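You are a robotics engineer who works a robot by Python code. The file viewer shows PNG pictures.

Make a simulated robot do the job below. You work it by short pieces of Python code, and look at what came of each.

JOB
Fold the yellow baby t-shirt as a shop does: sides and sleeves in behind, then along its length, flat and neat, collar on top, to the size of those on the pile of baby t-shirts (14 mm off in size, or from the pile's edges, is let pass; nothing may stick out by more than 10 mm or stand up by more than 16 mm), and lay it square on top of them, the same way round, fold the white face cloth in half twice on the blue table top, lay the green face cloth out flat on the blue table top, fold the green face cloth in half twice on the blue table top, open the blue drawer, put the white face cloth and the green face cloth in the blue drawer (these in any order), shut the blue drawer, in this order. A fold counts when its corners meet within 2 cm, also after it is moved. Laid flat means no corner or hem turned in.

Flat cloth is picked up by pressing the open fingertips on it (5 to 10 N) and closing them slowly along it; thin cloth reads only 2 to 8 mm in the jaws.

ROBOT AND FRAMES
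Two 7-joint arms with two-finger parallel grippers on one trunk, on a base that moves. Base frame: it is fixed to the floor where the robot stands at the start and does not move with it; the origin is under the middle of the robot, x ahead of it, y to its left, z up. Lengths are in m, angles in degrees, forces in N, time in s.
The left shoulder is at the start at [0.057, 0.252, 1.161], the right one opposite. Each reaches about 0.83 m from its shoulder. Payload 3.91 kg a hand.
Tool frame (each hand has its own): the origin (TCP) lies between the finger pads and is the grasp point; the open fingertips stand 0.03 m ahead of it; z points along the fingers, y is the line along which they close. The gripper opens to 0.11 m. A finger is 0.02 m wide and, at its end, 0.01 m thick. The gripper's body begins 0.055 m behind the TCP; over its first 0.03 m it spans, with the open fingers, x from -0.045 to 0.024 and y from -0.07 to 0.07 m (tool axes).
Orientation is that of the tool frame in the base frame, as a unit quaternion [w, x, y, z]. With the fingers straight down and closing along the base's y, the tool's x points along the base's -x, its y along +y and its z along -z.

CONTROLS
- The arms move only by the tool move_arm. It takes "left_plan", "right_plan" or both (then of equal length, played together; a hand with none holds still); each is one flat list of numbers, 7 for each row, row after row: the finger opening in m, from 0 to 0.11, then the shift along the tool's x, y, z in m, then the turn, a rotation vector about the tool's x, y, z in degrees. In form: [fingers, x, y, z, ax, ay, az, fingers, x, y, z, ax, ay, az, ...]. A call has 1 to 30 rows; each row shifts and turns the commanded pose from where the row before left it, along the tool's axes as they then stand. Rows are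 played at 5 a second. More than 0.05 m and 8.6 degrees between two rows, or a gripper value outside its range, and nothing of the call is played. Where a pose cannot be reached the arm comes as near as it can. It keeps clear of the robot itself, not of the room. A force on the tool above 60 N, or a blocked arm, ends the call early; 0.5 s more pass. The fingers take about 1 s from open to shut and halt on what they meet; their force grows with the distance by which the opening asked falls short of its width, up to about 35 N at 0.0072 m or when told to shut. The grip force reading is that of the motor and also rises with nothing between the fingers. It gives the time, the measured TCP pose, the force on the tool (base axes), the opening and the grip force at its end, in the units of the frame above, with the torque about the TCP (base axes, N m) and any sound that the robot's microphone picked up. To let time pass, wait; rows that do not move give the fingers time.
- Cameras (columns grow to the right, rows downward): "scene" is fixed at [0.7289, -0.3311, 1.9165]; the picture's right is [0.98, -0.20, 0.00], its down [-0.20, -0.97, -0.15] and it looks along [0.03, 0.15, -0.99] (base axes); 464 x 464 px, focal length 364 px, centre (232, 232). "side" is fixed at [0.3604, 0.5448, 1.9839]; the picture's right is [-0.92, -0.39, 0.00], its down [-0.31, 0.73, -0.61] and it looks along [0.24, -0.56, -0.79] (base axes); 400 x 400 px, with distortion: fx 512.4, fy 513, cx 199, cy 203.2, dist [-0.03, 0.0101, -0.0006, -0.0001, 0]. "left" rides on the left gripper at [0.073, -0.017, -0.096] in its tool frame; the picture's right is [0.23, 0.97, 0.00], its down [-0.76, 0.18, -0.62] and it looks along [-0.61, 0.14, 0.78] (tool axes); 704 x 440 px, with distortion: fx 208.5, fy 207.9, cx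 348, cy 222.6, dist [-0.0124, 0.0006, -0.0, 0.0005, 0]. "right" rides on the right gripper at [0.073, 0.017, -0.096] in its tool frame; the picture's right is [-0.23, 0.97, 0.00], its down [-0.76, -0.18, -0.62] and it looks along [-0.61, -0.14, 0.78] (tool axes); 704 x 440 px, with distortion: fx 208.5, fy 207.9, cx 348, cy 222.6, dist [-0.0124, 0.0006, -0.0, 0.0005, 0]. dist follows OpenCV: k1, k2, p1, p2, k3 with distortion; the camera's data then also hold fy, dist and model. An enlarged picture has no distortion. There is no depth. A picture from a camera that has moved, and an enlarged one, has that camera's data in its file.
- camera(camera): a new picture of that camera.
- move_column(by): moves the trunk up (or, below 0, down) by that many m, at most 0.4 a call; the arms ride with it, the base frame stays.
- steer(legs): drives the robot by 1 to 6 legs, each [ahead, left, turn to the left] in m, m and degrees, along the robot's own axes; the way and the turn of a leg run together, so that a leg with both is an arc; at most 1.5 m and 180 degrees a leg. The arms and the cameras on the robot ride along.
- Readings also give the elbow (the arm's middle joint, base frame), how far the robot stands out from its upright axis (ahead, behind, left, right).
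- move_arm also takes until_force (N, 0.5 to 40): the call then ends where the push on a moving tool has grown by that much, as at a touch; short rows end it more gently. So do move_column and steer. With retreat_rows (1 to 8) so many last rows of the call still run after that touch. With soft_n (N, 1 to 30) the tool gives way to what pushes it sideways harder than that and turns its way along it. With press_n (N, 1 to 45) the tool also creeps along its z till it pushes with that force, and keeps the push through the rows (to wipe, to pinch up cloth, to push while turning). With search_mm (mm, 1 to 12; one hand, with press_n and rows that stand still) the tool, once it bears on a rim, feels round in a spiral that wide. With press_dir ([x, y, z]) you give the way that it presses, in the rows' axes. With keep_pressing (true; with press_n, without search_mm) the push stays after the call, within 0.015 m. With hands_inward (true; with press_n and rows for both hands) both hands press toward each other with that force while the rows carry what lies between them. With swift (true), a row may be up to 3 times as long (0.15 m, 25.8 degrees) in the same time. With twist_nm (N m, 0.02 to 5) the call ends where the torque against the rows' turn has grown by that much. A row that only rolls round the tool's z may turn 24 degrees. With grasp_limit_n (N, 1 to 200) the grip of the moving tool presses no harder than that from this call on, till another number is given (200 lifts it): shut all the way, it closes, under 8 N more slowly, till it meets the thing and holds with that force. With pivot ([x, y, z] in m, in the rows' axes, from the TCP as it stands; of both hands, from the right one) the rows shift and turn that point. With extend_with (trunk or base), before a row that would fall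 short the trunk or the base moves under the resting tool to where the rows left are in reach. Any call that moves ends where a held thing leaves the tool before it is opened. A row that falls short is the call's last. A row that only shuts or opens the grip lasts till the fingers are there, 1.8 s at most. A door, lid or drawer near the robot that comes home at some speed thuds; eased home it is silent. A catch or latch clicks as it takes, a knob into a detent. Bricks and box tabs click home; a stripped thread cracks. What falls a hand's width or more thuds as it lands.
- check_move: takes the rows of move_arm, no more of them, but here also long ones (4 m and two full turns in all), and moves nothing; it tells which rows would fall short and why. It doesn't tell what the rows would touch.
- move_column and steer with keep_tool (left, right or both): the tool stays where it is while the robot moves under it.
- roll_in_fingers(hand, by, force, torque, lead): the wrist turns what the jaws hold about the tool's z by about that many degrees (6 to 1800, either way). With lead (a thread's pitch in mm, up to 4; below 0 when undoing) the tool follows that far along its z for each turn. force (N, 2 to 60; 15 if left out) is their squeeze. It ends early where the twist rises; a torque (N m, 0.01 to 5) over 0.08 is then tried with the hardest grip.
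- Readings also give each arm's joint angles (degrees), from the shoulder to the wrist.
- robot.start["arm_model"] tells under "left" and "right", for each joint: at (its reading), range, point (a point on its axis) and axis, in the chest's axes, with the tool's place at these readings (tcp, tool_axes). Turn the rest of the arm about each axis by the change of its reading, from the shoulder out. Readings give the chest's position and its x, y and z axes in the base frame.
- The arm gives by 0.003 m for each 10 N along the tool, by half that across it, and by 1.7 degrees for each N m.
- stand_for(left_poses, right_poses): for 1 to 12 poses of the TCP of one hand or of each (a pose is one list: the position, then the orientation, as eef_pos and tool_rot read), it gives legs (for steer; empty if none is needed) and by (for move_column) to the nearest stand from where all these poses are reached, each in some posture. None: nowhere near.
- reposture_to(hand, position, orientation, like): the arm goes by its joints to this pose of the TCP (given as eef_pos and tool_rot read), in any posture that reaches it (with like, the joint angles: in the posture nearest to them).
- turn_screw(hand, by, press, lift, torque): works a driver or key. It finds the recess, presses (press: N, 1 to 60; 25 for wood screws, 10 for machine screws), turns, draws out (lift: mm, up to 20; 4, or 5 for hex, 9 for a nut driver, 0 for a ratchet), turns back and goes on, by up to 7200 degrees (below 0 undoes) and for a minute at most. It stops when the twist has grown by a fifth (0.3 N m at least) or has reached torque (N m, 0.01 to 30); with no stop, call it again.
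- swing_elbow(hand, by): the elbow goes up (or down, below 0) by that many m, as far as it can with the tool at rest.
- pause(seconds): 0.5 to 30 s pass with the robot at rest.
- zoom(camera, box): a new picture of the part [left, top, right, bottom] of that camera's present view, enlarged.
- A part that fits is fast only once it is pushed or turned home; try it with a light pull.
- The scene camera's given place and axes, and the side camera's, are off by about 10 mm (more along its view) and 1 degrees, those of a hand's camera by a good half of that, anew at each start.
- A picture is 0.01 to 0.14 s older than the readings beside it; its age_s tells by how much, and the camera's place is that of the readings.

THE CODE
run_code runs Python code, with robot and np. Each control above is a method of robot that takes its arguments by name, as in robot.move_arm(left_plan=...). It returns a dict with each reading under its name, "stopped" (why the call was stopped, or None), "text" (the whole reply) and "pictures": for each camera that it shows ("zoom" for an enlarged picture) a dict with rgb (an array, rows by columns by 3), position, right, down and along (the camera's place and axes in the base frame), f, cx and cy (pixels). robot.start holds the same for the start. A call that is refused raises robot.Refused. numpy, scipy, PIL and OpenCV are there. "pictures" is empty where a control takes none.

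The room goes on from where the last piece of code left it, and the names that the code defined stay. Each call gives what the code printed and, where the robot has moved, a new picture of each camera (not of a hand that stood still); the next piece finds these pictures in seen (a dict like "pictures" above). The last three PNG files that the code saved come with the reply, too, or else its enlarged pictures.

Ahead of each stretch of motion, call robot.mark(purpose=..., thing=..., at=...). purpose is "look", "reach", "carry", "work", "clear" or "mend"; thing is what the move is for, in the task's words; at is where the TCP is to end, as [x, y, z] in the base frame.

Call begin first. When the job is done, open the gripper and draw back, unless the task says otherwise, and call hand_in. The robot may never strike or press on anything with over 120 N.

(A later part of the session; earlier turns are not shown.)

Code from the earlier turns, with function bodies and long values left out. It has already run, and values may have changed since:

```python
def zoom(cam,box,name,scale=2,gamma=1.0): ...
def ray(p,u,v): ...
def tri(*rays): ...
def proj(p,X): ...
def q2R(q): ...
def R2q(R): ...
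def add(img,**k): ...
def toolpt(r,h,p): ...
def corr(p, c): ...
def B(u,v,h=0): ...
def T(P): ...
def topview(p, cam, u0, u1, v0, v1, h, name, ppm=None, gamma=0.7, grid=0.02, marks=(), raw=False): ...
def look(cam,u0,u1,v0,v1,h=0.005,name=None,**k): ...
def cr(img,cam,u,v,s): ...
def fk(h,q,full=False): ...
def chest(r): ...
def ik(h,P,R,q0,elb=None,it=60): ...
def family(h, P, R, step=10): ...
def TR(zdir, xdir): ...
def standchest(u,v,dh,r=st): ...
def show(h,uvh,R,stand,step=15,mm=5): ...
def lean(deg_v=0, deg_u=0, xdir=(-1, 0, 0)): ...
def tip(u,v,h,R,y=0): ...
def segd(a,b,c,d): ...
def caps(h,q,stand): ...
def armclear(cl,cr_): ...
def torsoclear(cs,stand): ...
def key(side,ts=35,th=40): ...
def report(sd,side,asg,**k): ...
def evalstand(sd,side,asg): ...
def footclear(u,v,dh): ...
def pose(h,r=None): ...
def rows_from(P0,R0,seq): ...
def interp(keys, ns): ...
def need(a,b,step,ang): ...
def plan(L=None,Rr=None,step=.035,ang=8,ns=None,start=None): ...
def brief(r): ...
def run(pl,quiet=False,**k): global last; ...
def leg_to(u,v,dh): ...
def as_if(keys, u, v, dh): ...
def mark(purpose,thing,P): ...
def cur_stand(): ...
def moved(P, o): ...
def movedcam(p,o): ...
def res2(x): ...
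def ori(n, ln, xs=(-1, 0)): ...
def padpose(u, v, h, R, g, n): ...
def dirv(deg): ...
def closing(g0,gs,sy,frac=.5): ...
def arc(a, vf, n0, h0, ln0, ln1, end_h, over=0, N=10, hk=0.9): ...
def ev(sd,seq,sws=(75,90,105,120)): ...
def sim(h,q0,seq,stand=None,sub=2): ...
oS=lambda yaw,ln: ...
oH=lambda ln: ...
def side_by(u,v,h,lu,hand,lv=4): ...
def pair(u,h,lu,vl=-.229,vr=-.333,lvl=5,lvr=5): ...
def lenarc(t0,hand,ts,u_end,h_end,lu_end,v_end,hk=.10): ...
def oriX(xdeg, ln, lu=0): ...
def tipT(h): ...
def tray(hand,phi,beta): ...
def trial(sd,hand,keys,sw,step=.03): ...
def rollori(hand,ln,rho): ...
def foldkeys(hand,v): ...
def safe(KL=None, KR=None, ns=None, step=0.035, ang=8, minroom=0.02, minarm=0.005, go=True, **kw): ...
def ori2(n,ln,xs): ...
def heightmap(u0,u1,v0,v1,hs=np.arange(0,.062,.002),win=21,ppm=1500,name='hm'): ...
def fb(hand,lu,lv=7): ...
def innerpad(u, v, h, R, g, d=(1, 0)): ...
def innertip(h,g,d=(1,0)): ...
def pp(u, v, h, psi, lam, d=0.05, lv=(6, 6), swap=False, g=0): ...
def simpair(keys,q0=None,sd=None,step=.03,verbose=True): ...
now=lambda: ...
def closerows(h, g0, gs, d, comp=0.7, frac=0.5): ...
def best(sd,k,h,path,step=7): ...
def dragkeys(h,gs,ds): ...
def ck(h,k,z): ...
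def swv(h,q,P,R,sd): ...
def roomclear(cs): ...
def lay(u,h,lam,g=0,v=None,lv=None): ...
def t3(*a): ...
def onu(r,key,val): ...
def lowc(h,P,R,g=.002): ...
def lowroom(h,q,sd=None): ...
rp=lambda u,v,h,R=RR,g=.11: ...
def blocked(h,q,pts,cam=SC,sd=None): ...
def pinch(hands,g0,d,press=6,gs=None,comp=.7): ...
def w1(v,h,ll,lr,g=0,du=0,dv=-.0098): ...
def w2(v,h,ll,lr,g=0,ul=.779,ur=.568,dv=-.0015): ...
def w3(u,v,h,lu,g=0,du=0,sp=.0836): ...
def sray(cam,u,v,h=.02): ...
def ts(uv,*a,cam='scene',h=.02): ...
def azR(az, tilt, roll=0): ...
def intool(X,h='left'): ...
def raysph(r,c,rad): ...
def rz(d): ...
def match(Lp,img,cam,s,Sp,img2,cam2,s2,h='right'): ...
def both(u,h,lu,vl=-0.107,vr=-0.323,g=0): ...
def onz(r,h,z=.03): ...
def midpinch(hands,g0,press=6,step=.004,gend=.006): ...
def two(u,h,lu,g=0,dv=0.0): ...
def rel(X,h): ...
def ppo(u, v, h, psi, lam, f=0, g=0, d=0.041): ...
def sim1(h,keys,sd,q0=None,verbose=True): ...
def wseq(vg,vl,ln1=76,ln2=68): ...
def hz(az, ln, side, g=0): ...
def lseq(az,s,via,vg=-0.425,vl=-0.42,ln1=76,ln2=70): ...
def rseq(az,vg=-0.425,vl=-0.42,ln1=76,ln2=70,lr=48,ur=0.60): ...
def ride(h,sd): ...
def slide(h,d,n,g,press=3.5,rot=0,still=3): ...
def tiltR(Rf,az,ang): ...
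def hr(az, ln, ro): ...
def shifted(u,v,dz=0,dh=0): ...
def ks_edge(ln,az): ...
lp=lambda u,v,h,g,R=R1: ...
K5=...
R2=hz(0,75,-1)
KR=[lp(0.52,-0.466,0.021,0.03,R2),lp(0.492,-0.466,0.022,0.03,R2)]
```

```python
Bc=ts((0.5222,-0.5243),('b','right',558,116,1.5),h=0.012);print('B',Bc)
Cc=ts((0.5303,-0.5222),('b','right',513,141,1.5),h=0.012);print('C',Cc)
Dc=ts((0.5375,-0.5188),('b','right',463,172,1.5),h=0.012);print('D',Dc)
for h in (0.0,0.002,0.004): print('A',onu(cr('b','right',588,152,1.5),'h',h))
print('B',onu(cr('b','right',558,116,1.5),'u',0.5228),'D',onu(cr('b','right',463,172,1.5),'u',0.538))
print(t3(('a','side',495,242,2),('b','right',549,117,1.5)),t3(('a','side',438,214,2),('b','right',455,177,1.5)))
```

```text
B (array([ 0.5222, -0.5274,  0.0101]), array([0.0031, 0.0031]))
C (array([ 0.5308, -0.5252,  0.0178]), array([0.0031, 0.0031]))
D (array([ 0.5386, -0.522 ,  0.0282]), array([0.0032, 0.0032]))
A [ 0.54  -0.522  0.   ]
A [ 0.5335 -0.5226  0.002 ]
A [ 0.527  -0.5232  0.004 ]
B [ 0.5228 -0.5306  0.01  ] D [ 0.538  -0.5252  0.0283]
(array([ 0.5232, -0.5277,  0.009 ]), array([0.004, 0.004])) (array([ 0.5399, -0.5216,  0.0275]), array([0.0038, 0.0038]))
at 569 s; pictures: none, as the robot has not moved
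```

```python
R3=hz(0,35,-1)
up=lambda u,v,h,g,R=None: innerpad(u,v,h,R3 if R is None else R,g)
mark('work','white face cloth: square its corners',B(0.51,-0.508,0.025))
KR=[(0.038,*tip(0.505,-0.488,0.052,hz(0,54,-1))),up(0.546,-0.508,0.046,0.044),up(0.546,-0.508,0.026,0.044)]
r=safe(None,KR,ns=[4,4,3])
print(innertip('right',0.044),innertip('right',0.044,(-1,0)))
zoom('right',[280,110,440,260],'b',scale=1.5,gamma=1.2);
look('scene',0.48,0.60,-0.56,-0.44,h=0.02,name='c',grid=0.01);
```

```text
hand room 0.085 rows 11 room 0.055 arm 0.286 every row is in reach OK
left tip [ 0.5004 -0.15    0.1298] z [ 0.48 -0.23 -0.85] x [ 0.42  0.91 -0.  ] open 0.0199 grip 0.1 F [-1.5 -0.5  0.3] 
    q [86.7, 19.9, -97.3, 119.1, 37.1, -79.7, -10.4] elb [0.424 0.205 0.344]
right tip [ 0.5285 -0.5079  0.0129] z [ 0.58 -0.   -0.81] x [-0. -1.  0.] open 0.0442 grip 0.0 F [ 0.2 -0.2  0.6] 
    q [56.5, 71.8, -83.1, 114.0, 18.8, -44.3, -15.7] elb [ 0.211 -0.692  0.352]
t 571.8 stopped None stand [ 0.088 -0.131] 0.4 chest [ 0.1   -0.133  0.453] [-0.483, 0.032]
["right joints allow a turn about the tool's z of: [280.0, -190.0]", 'stops so far: 3']
[ 0.5465 -0.5079  0.0257] [ 0.5106 -0.5078  0.0002]
at 572 s; pictures: scene, right, side, b.png, c.png
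```

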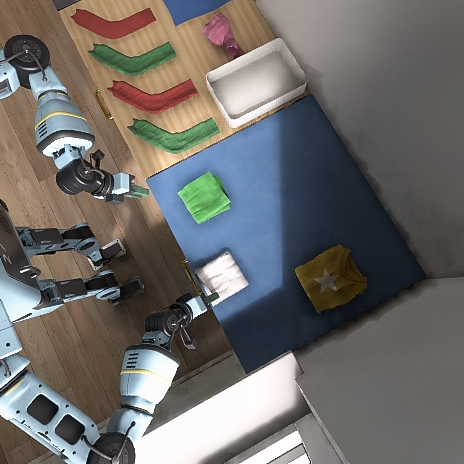

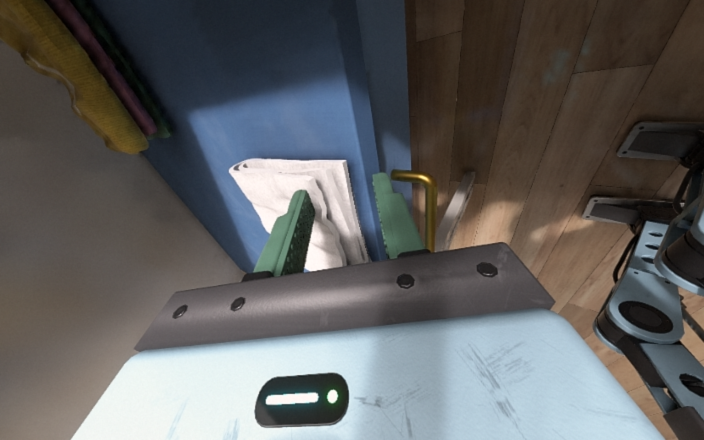

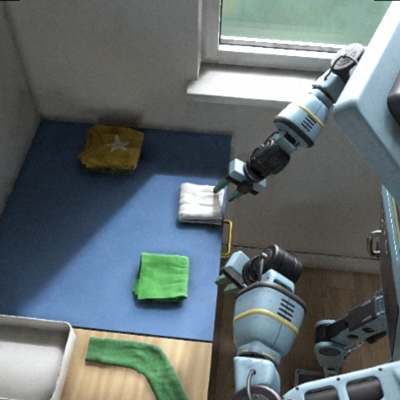

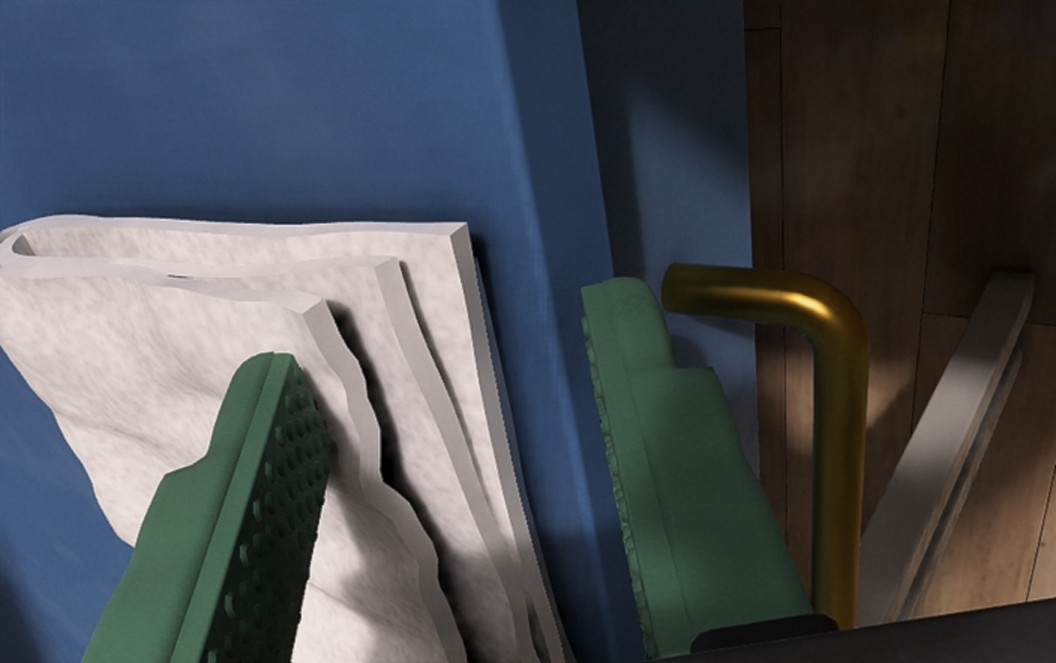

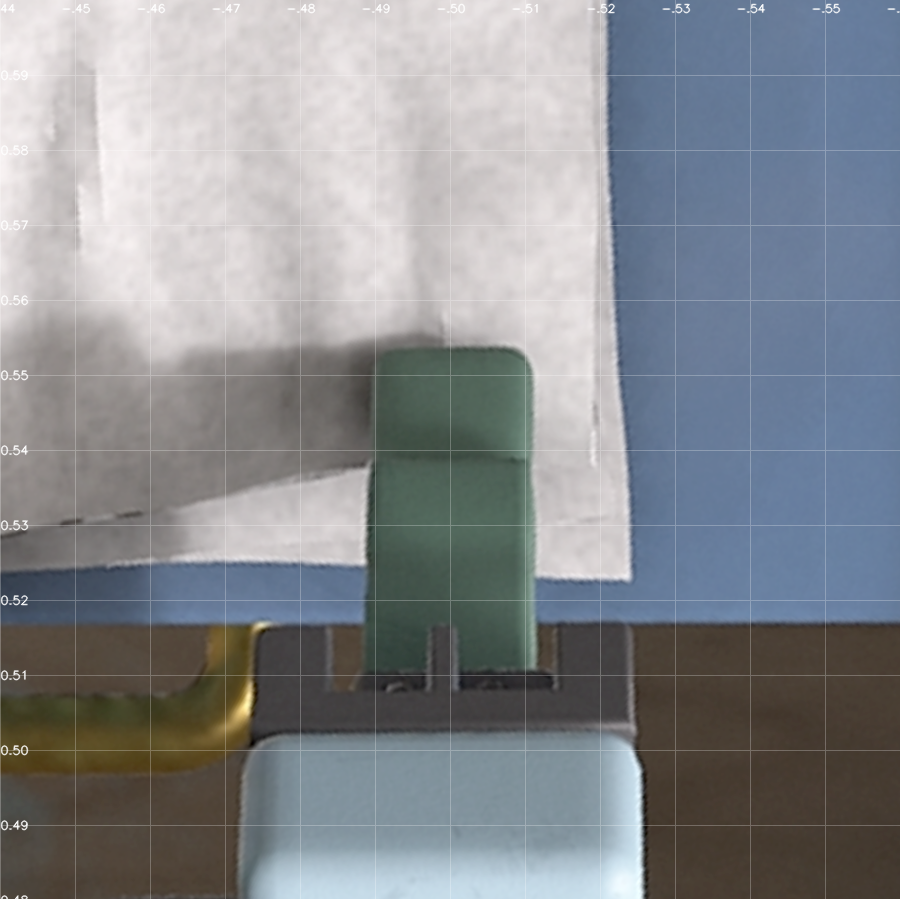

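```python
print('D',ts((0.538,-0.5188),('b','right',313,304,1.5),h=0.02))
print('C',ts((0.5305,-0.5222),('b','right',389,261,1.5),h=0.02))
r=safe(None,[up(0.546,-0.510,0.008,0.044)],ns=[12],until_force=1.0)
print(innertip('right',0.044),innertip('right',0.044,(-1,0)))
zoom('right',[280,110,440,260],'b',scale=1.5,gamma=1.2);
```

```text
D (array([ 0.5399, -0.522 ,  0.0255]), array([0.0036, 0.0036]))
C (array([ 0.5318, -0.5251,  0.016 ]), array([0.0032, 0.0032]))
hand room 0.071 rows 12 room 0.066 arm 0.294 every row is in reach OK
left tip [ 0.5004 -0.15    0.1297] z [ 0.48 -0.23 -0.85] x [ 0.42  0.91 -0.  ] open 0.0199 grip 0.0 F [-1.4 -0.7  0. ] 
    q [86.7, 19.9, -97.3, 119.1, 37.1, -79.7, -10.4] elb [0.424 0.205 0.344]
right tip [ 0.5272 -0.5089  0.0049] z [ 0.57 -0.   -0.82] x [-0. -1.  0.] open 0.0442 grip 0.7 F [ 0.2 -0.1  1.1] 
    q [55.8, 71.2, -83.2, 112.8, 18.4, -43.7, -15.6] elb [ 0.213 -0.69   0.348]
t 573.9 stopped stopped in row 8 (right hand): the force on the tool changed by as much as was asked; the commanded pose now lies on the row's line, as far along as the tool got stand [ 0.088 -0.131] 0.4 chest [ 0.1   -0.133  0.453] [-0.482, 0.032]
["right joints allow a turn about the tool's z of: [280.0, -190.0]", 'stops so far: 3', "stopped in row 8 (right hand): the force on the tool changed by as much as was asked; the commanded pose now lies on the row's line, as far along as the tool got"]
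[ 0.5452 -0.5089  0.0175] [ 0.5092 -0.5089 -0.0077]
at 574 s; pictures: scene, right, side, b.png
```

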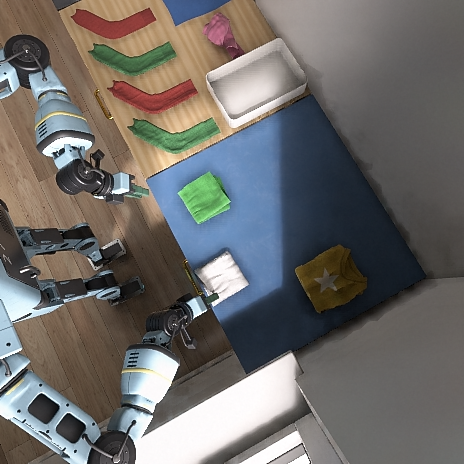

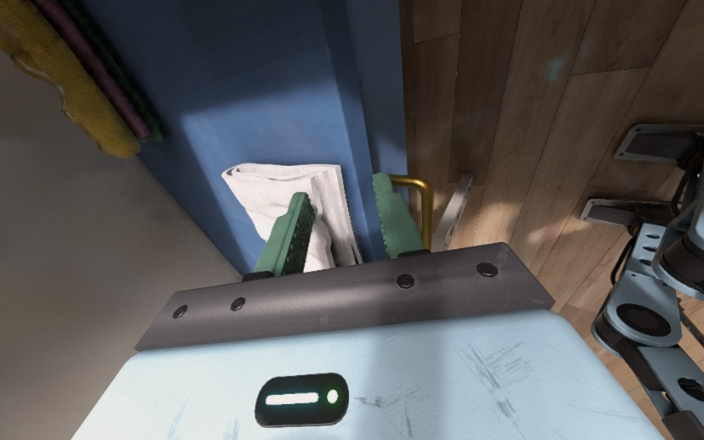

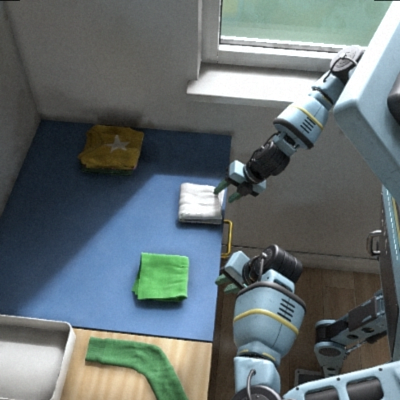

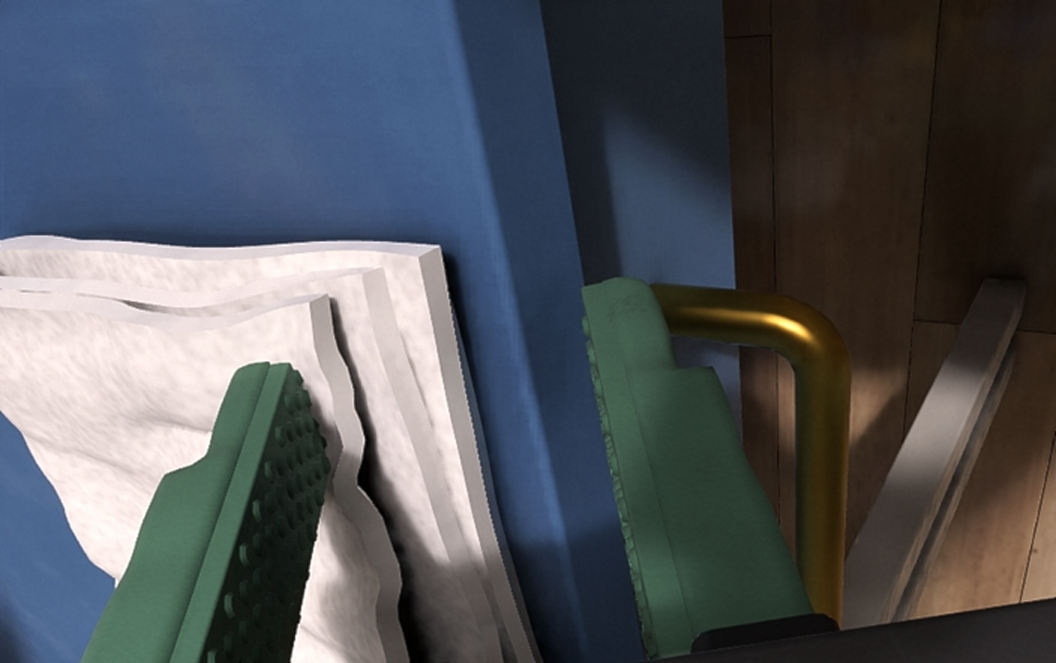

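```python
R4=hz(0,39,-1)
KR=[up(0.5385,-0.509,0.017,0.034,hz(0,37,-1)),up(0.532,-0.509,0.017,0.0245,R4)]
r=safe(None,KR,ns=[4,4])
print(innertip('right',0.0245),innertip('right',0.0245,(-1,0)))
zoom('right',[290,120,410,240],'b',scale=1.5,gamma=1.2);
look('scene',0.49,0.67,-0.55,-0.37,h=0.012,name='c');
```

```text
hand room 0.079 rows 8 room 0.075 arm 0.296 every row is in reach OK
left tip [ 0.5004 -0.15    0.1298] z [ 0.48 -0.23 -0.85] x [ 0.42  0.91 -0.  ] open 0.0199 grip 0.1 F [-1.4 -0.5  0.1] 
    q [86.7, 19.9, -97.3, 119.1, 37.1, -79.7, -10.4] elb [0.424 0.205 0.344]
right tip [ 0.5236 -0.5095  0.0096] z [ 0.63  0.   -0.78] x [-0. -1. -0.] open 0.0238 grip 0.9 F [0.8 0.2 1. ] 
    q [52.7, 72.5, -81.9, 114.5, 10.3, -42.5, -9.7] elb [ 0.203 -0.693  0.35 ]
t 575.9 stopped None stand [ 0.088 -0.131] 0.4 chest [ 0.1   -0.133  0.453] [-0.482, 0.032]
["right joints allow a turn about the tool's z of: [290.0, -190.0]", 'stops so far: 3']
[ 0.5332 -0.5096  0.0172] [ 0.5141 -0.5094  0.0019]
at 576 s; pictures: scene, right, side, b.png, c.png
```

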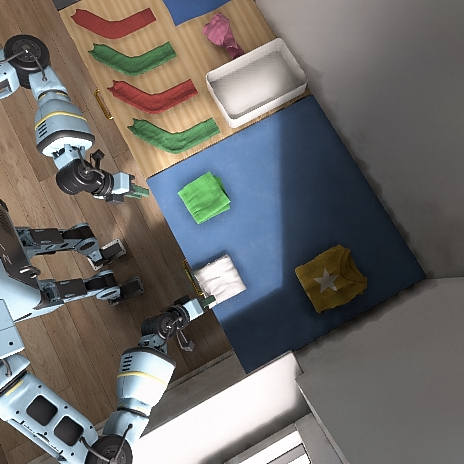

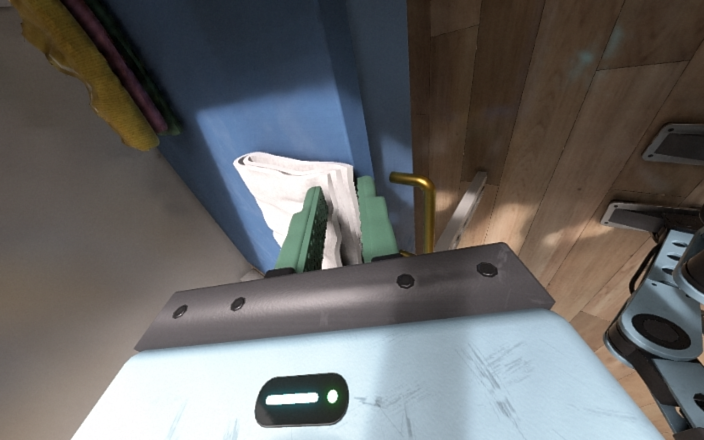

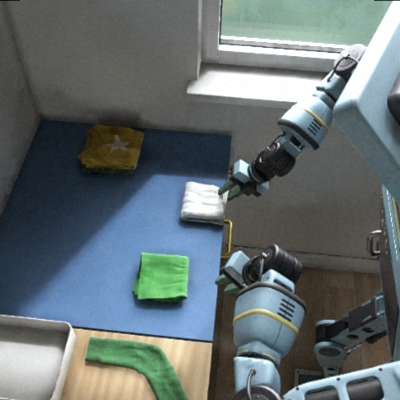

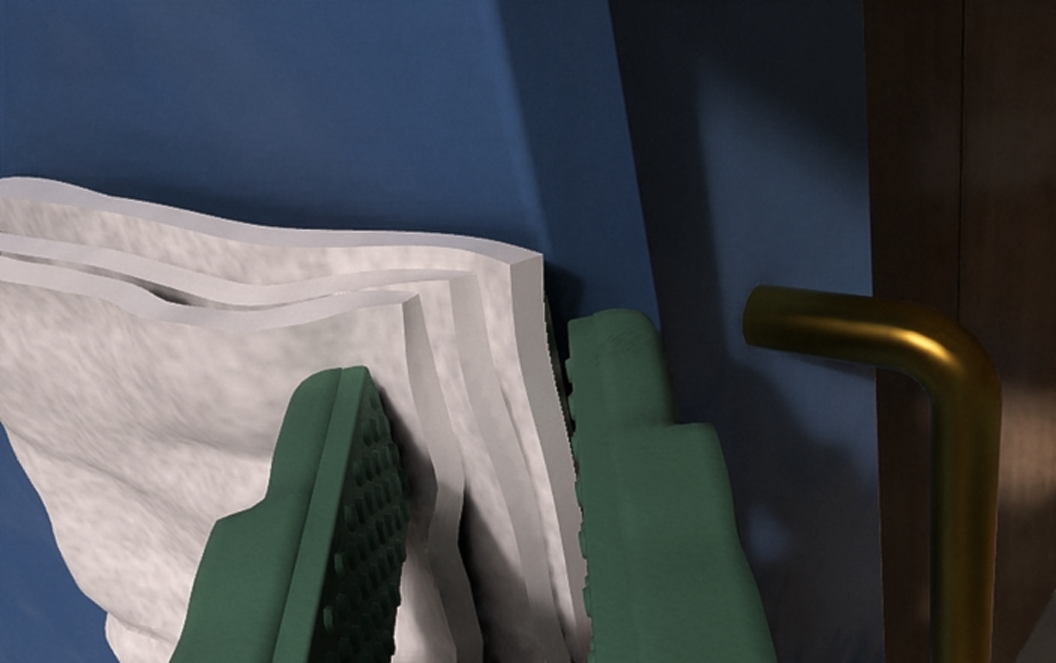

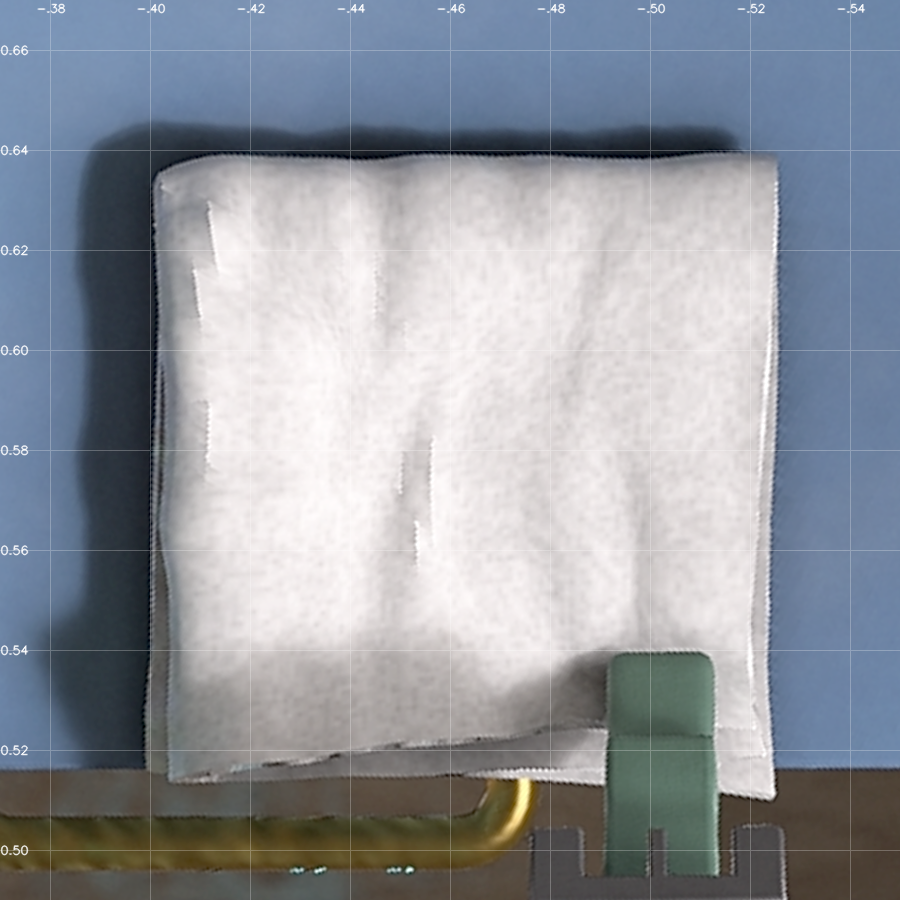

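```python
KR=[up(0.5235,-0.5095,0.017,0.0165,R4)]
r=safe(None,KR,ns=[7])
print(innertip('right',0.0165),innertip('right',0.0165,(-1,0)))
zoom('right',[290,120,410,240],'b',scale=1.5,gamma=1.2);
look('scene',0.49,0.67,-0.55,-0.37,h=0.012,name='c');
```

```text
hand room 0.085 rows 7 room 0.077 arm 0.299 every row is in reach OK
left tip [ 0.5004 -0.15    0.1298] z [ 0.48 -0.23 -0.85] x [ 0.42  0.91 -0.  ] open 0.0199 grip 0.1 F [-1.3 -0.6  0.1] 
    q [86.7, 19.9, -97.3, 119.1, 37.1, -79.7, -10.4] elb [0.424 0.205 0.344]
right tip [ 0.5179 -0.5093  0.0117] z [ 0.63 -0.01 -0.78] x [-0.   -1.    0.01] open 0.0165 grip 1.3 F [ 0.9 -0.3  1.4] 
    q [51.8, 73.1, -81.8, 115.9, 8.5, -43.6, -8.7] elb [ 0.2   -0.695  0.351]
t 577.5 stopped None stand [ 0.088 -0.131] 0.4 chest [ 0.1   -0.133  0.453] [-0.482, 0.032]
["right joints allow a turn about the tool's z of: [290.0, -190.0]", 'stops so far: 3']
[ 0.5243 -0.5093  0.0169] [ 0.5115 -0.5093  0.0065]
at 578 s; pictures: scene, right, side, b.png, c.png
```

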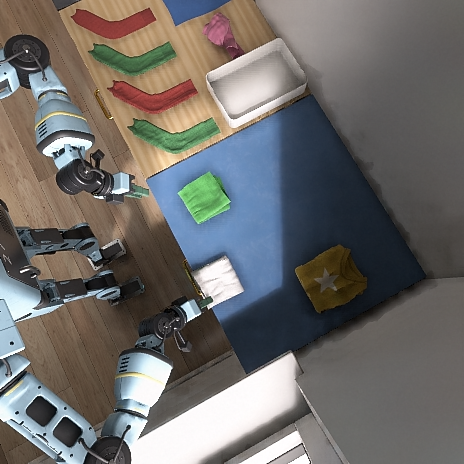

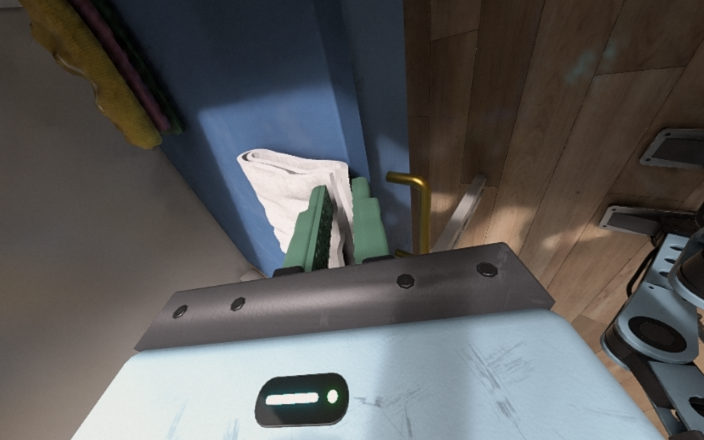

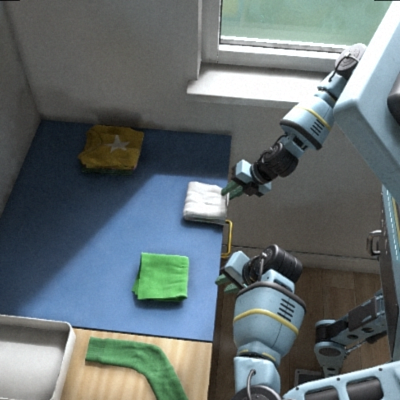

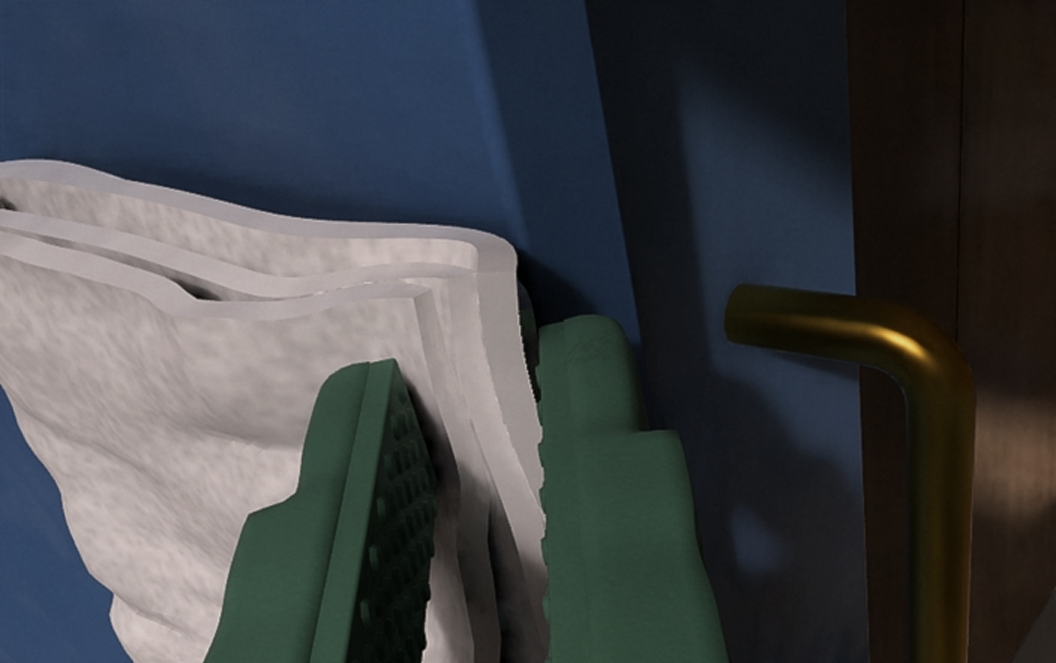

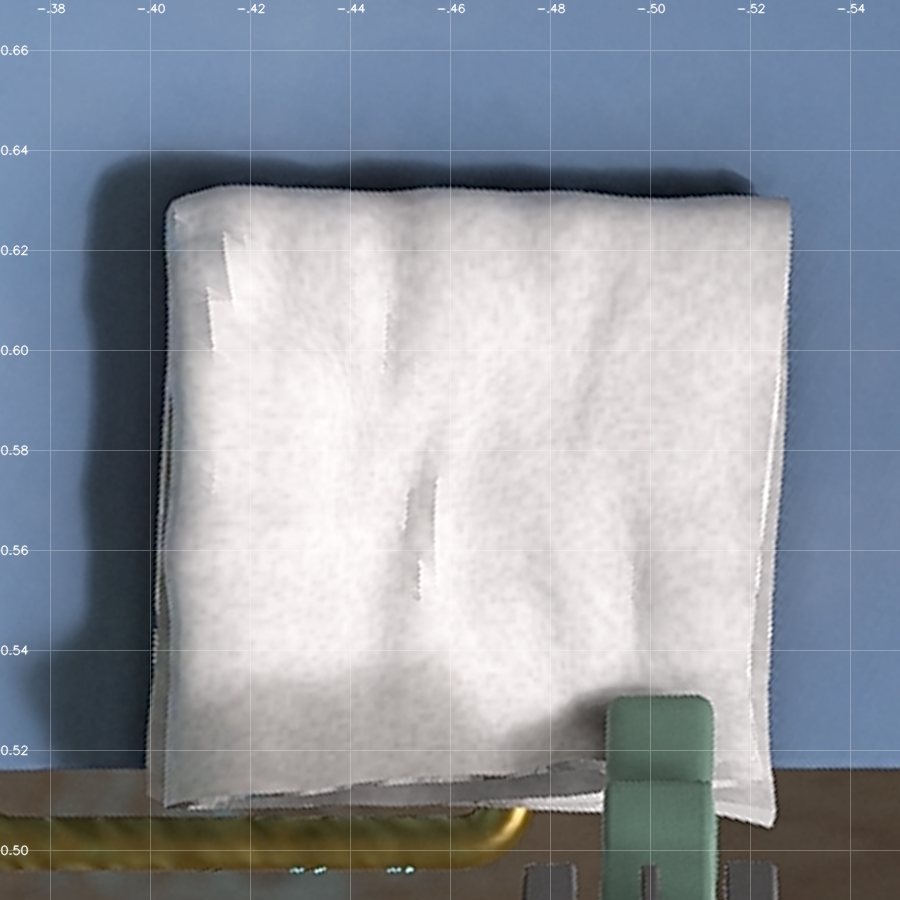

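```python
KR=[up(0.5235,-0.5095,0.018,0.011,R4),(0,*up(0.5235,-0.5095,0.0185,0.007,R4)[1:])]
r=safe(None,KR,ns=[3,3])
zoom('right',[290,120,410,240],'a',scale=1.5,gamma=1.2);
t=tipT('right')
KR=[(0,*tip(t[0]-0.003,-0.5095,0.017,hz(0,58,-1))),(0,*tip(t[0]-0.007,-0.5095,0.017,hz(0,78,-1)))]
r=safe(None,KR,ns=[4,4])
zoom('right',[290,120,410,240],'b',scale=1.5,gamma=1.2);
look('scene',0.48,0.66,-0.55,-0.37,h=0.012,name='c');
```

```text
hand room 0.090 rows 6 room 0.079 arm 0.299 every row is in reach OK
left tip [ 0.5004 -0.1499  0.1298] z [ 0.48 -0.23 -0.85] x [ 0.42  0.91 -0.  ] open 0.0199 grip 0.1 F [-1.3 -0.5  0.1] 
    q [86.7, 19.9, -97.3, 119.1, 37.1, -79.7, -10.4] elb [0.424 0.205 0.344]
right tip [ 0.5191 -0.5098  0.0159] z [ 0.63  0.   -0.78] x [ 0. -1. -0.] open 0.0084 grip 23.8 F [0.1 0.2 1.4] 
    q [52.5, 73.6, -81.7, 116.0, 10.3, -42.8, -9.9] elb [ 0.199 -0.695  0.354]
t 579.4 stopped None stand [ 0.088 -0.131] 0.4 chest [ 0.1   -0.132  0.453] [-0.482, 0.032]
["right joints allow a turn about the tool's z of: [290.0, -190.0]", 'stops so far: 3']
hand room 0.089 rows 8 room 0.036 arm 0.304 every row is in reach OK
left tip [ 0.5007 -0.15    0.1297] z [ 0.48 -0.23 -0.85] x [ 0.42  0.91 -0.  ] open 0.0199 grip 0.1 F [-1.1 -0.6  0.2] 
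    q [86.6, 19.9, -97.4, 119.0, 37.1, -79.6, -10.4] elb [0.424 0.205 0.345]
right tip [ 0.5134 -0.5088  0.0176] z [ 0.98 -0.   -0.2 ] x [ 0. -1.  0.] open 0.0081 grip 22.1 F [ 0.2 -0.1  0.1] 
    q [28.8, 65.1, -76.6, 103.7, -67.6, -57.8, 43.3] elb [ 0.168 -0.674  0.289]
t 581.5 stopped None stand [ 0.088 -0.131] 0.4 chest [ 0.1   -0.133  0.454] [-0.482, 0.032]
["right joints allow a turn about the tool's z of: [130.0, -220.0]", 'stops so far: 3']
at 581 s; pictures: scene, right, side, a.png, b.png, c.png
```

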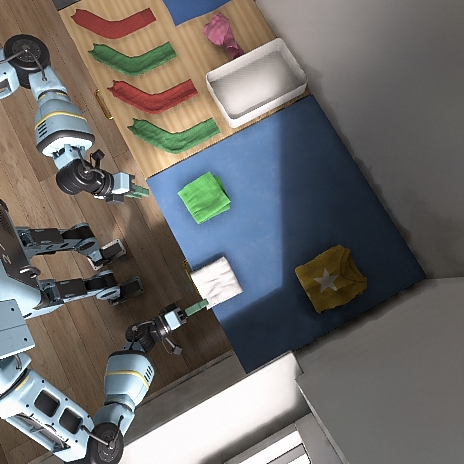

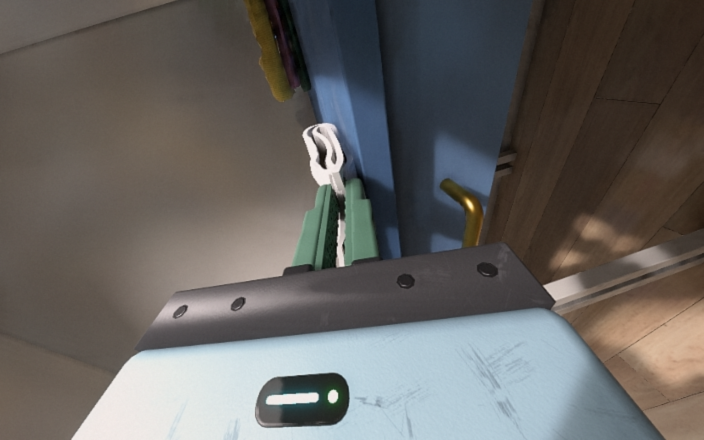

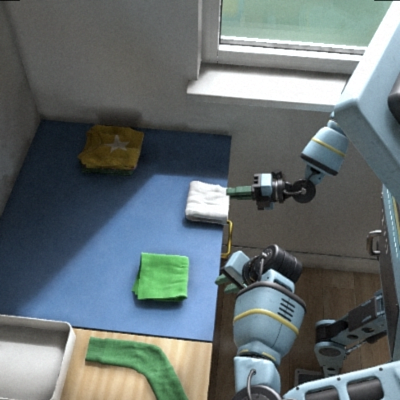

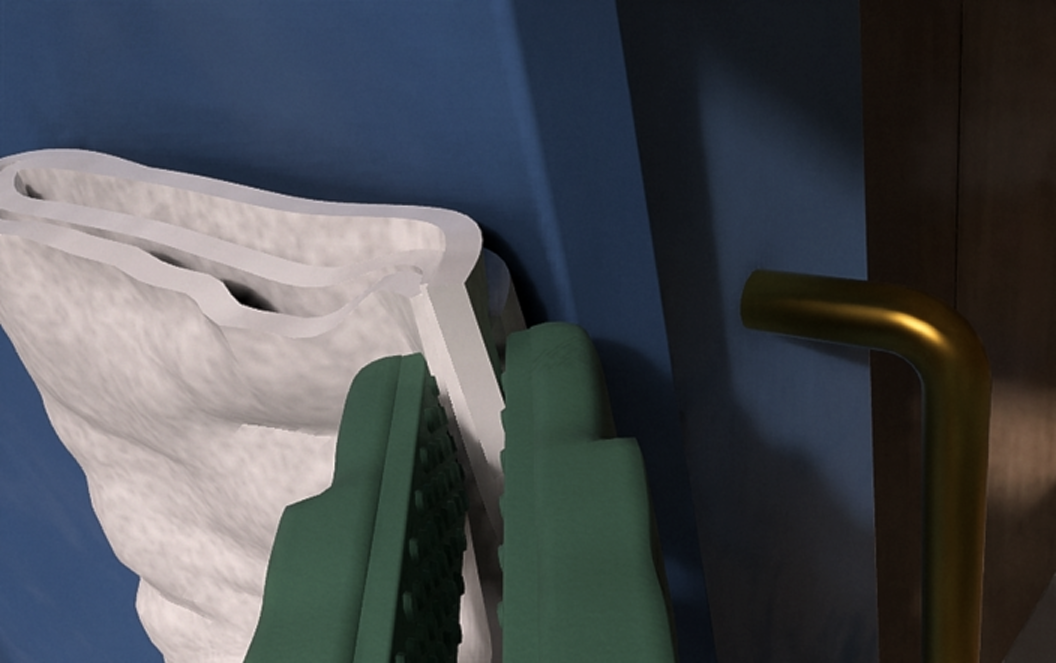

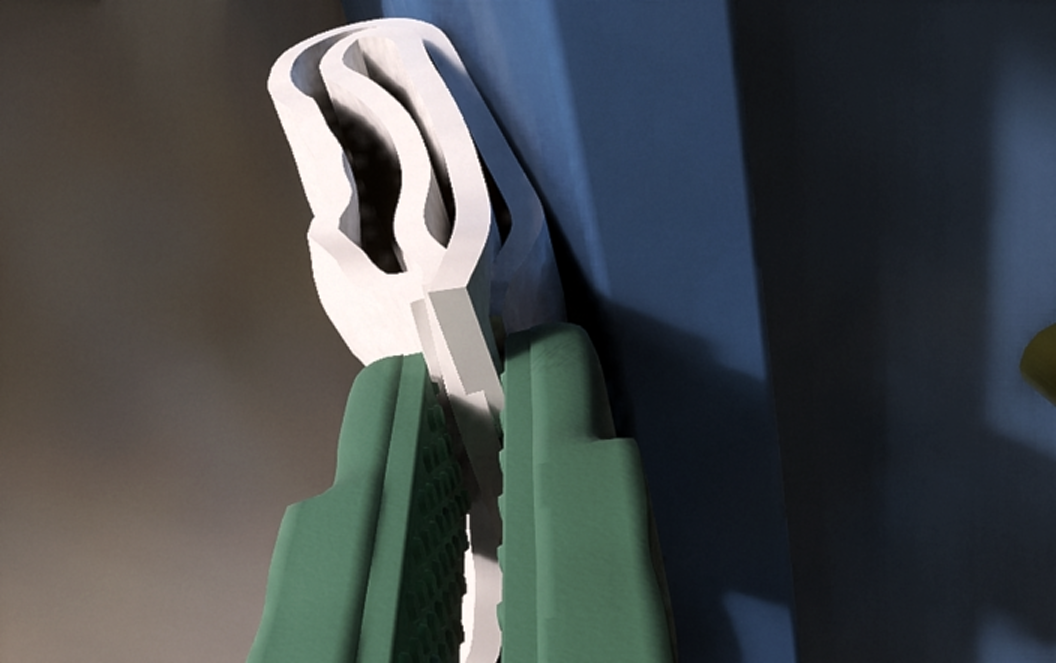

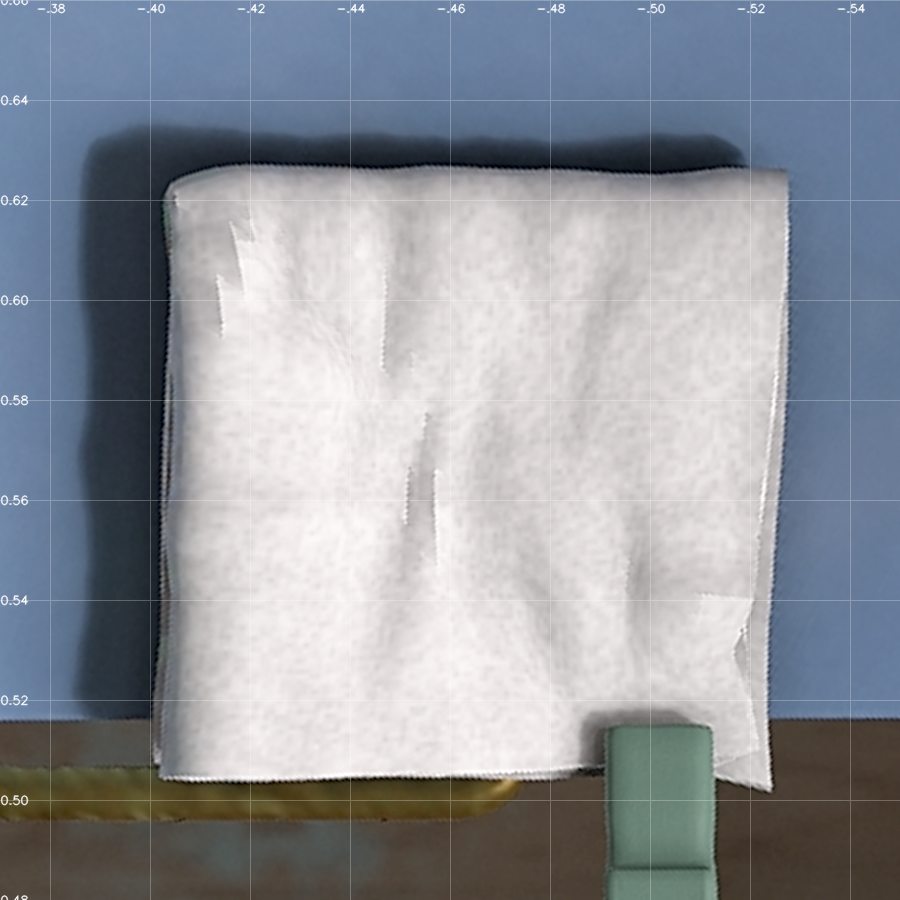

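```python
R5=hz(0,76,-1)
KR=[(0,*tip(0.531,-0.5085,0.0195,R5)),lp(0.5295,-0.5085,0.0155,0.03,R5),lp(0.5295,-0.5085,0.0155,0.03,R5)]
r=safe(None,KR,ns=[5,3,1])
mark('clear','white face cloth',B(0.46,-0.5,0.035))
KR=[lp(0.508,-0.5085,0.013,0.032,R5),lp(0.485,-0.50,0.016,0.032,R5)]
r=safe(None,KR,ns=[3,3])
zoom('side',[175,165,255,245],'a',scale=2,gamma=1.1);
zoom('right',[280,100,400,240],'b',scale=1.5,gamma=1.2);
look('scene',0.49,0.67,-0.55,-0.37,h=0.012,name='c');
```

```text
hand room 0.072 rows 9 room 0.037 arm 0.307 every row is in reach OK
left tip [ 0.5004 -0.15    0.1297] z [ 0.48 -0.23 -0.85] x [ 0.42  0.91 -0.  ] open 0.0199 grip 0.1 F [-1.  -0.5  0.3] 
    q [86.6, 19.9, -97.4, 119.0, 37.1, -79.6, -10.4] elb [0.424 0.205 0.345]
right tip [ 0.5324 -0.5091  0.0299] z [ 0.97 -0.   -0.24] x [-0. -1.  0.] open 0.0305 grip 0.1 F [ 0.2 -0.1  0.1] 
    q [31.2, 66.3, -74.9, 105.8, -61.7, -53.7, 39.3] elb [ 0.174 -0.677  0.297]
t 583.4 stopped None stand [ 0.088 -0.131] 0.4 chest [ 0.1   -0.133  0.454] [-0.482, 0.032]
["right joints allow a turn about the tool's z of: [140.0, -220.0]", 'stops so far: 3']
hand room 0.079 rows 6 room 0.041 arm 0.307 every row is in reach OK
left tip [ 0.5004 -0.15    0.1298] z [ 0.48 -0.23 -0.85] x [ 0.42  0.91 -0.  ] open 0.0199 grip 0.1 F [-1.  -0.6  0.2] 
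    q [86.6, 19.9, -97.4, 119.0, 37.1, -79.6, -10.4] elb [0.424 0.205 0.345]
right tip [ 0.4891 -0.5001  0.0315] z [ 0.97  0.   -0.24] x [ 0. -1.  0.] open 0.0305 grip 0.0 F [ 0.1 -0.2  0.1] 
    q [26.3, 68.4, -76.1, 111.0, -64.6, -59.3, 39.0] elb [ 0.158 -0.683  0.304]
t 585.0 stopped None stand [ 0.088 -0.131] 0.4 chest [ 0.099 -0.133  0.454] [-0.482, 0.032]
["right joints allow a turn about the tool's z of: [130.0, -210.0]", 'stops so far: 3']
at 585 s; pictures: scene, right, side, a.png, b.png, c.png
```

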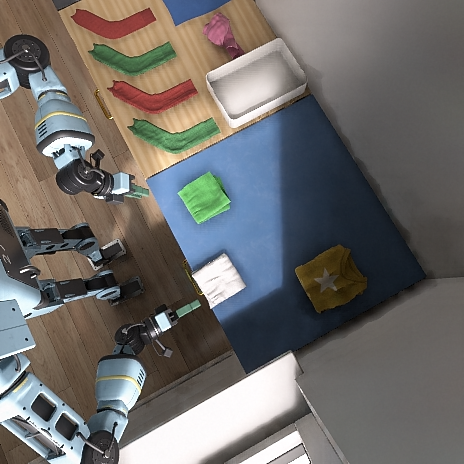

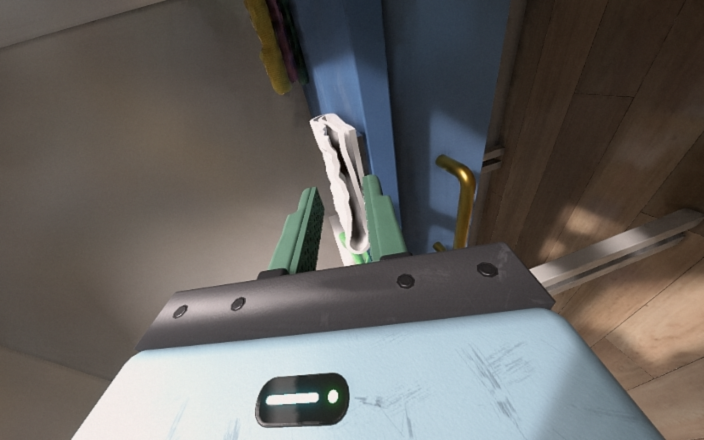

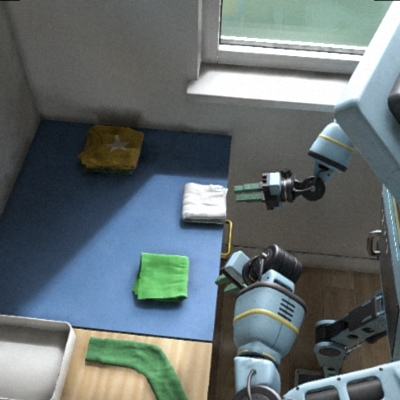

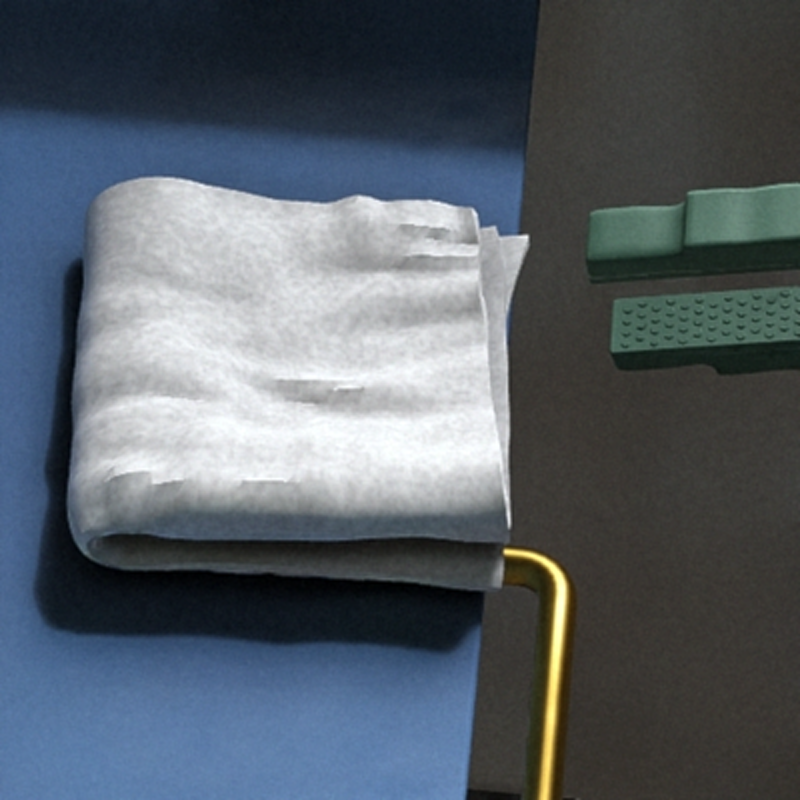

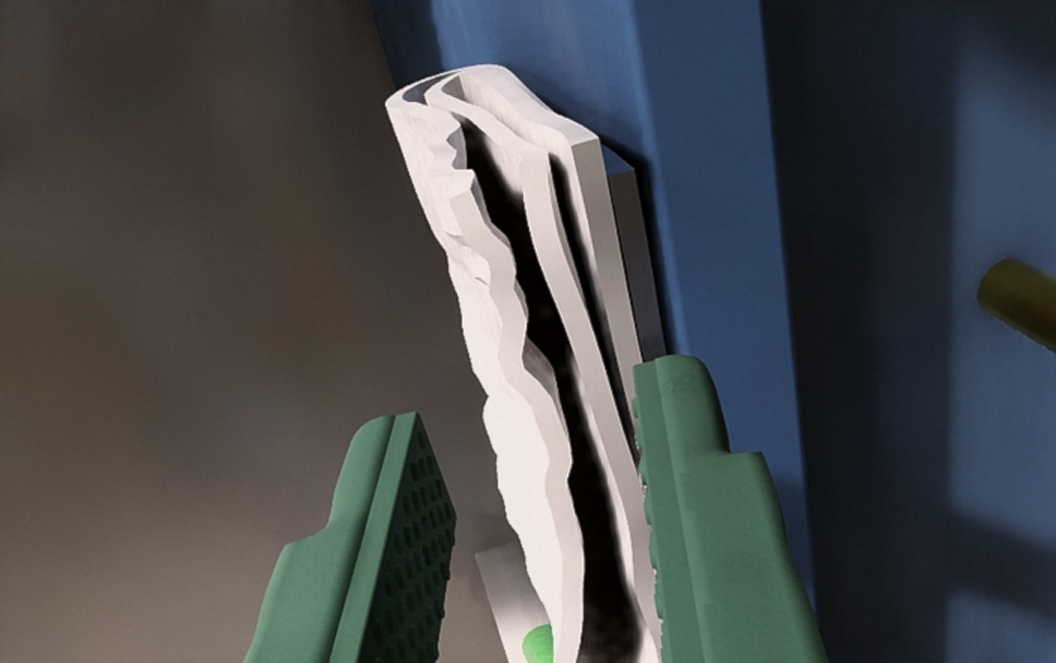

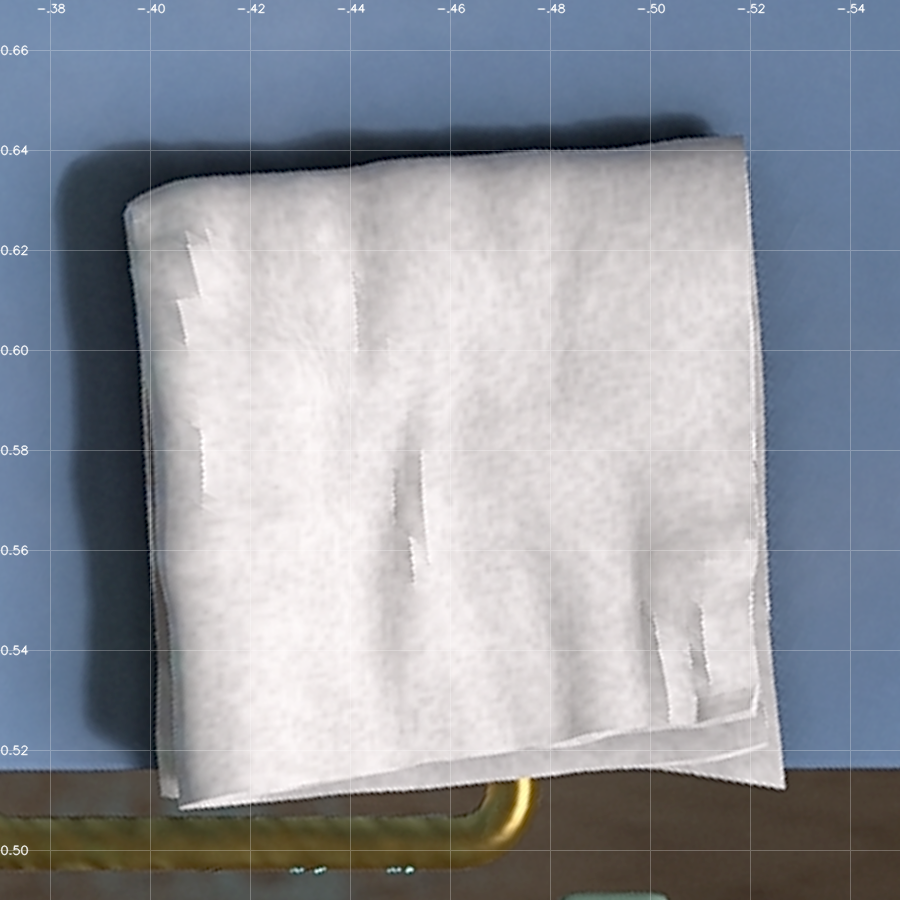

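```python
R6=hz(0,28,-1)
mark('work','white face cloth: square its corners',B(0.513,-0.522,0.04))
KR=[(0.026,*tip(0.497,-0.512,0.046,hz(0,52,-1))),lp(0.516,-0.522,0.036,0.021,R6),lp(0.518,-0.522,0.0175,0.021,R6)]
r=safe(None,KR,ns=[4,4,3])
print(innertip('right',0.021),innertip('right',0.021,(-1,0)))
zoom('right',[300,150,400,240],'b',scale=1.5,gamma=1.1);
```

```text
hand room 0.095 rows 11 room 0.050 arm 0.302 every row is in reach OK
left tip [ 0.5005 -0.1501  0.1297] z [ 0.48 -0.23 -0.85] x [ 0.42  0.91 -0.  ] open 0.0199 grip 0.0 F [-1.1 -0.8  0.2] 
    q [86.6, 19.9, -97.4, 119.0, 37.1, -79.6, -10.4] elb [0.424 0.205 0.345]
right tip [ 0.5273 -0.5217  0.0222] z [ 0.47  0.   -0.88] x [-0.   -1.   -0.01] open 0.0227 grip 0.1 F [ 0.1 -0.1  0.2] 
    q [54.8, 72.6, -75.4, 112.3, 36.7, -47.4, -31.1] elb [ 0.208 -0.694  0.356]
t 587.6 stopped None stand [ 0.088 -0.131] 0.4 chest [ 0.1   -0.133  0.454] [-0.482, 0.032]
["right joints allow a turn about the tool's z of: [290.0, -150.0]", 'stops so far: 3']
[ 0.5365 -0.5217  0.0271] [ 0.518  -0.5216  0.0173]
at 588 s; pictures: scene, right, side, b.png
```

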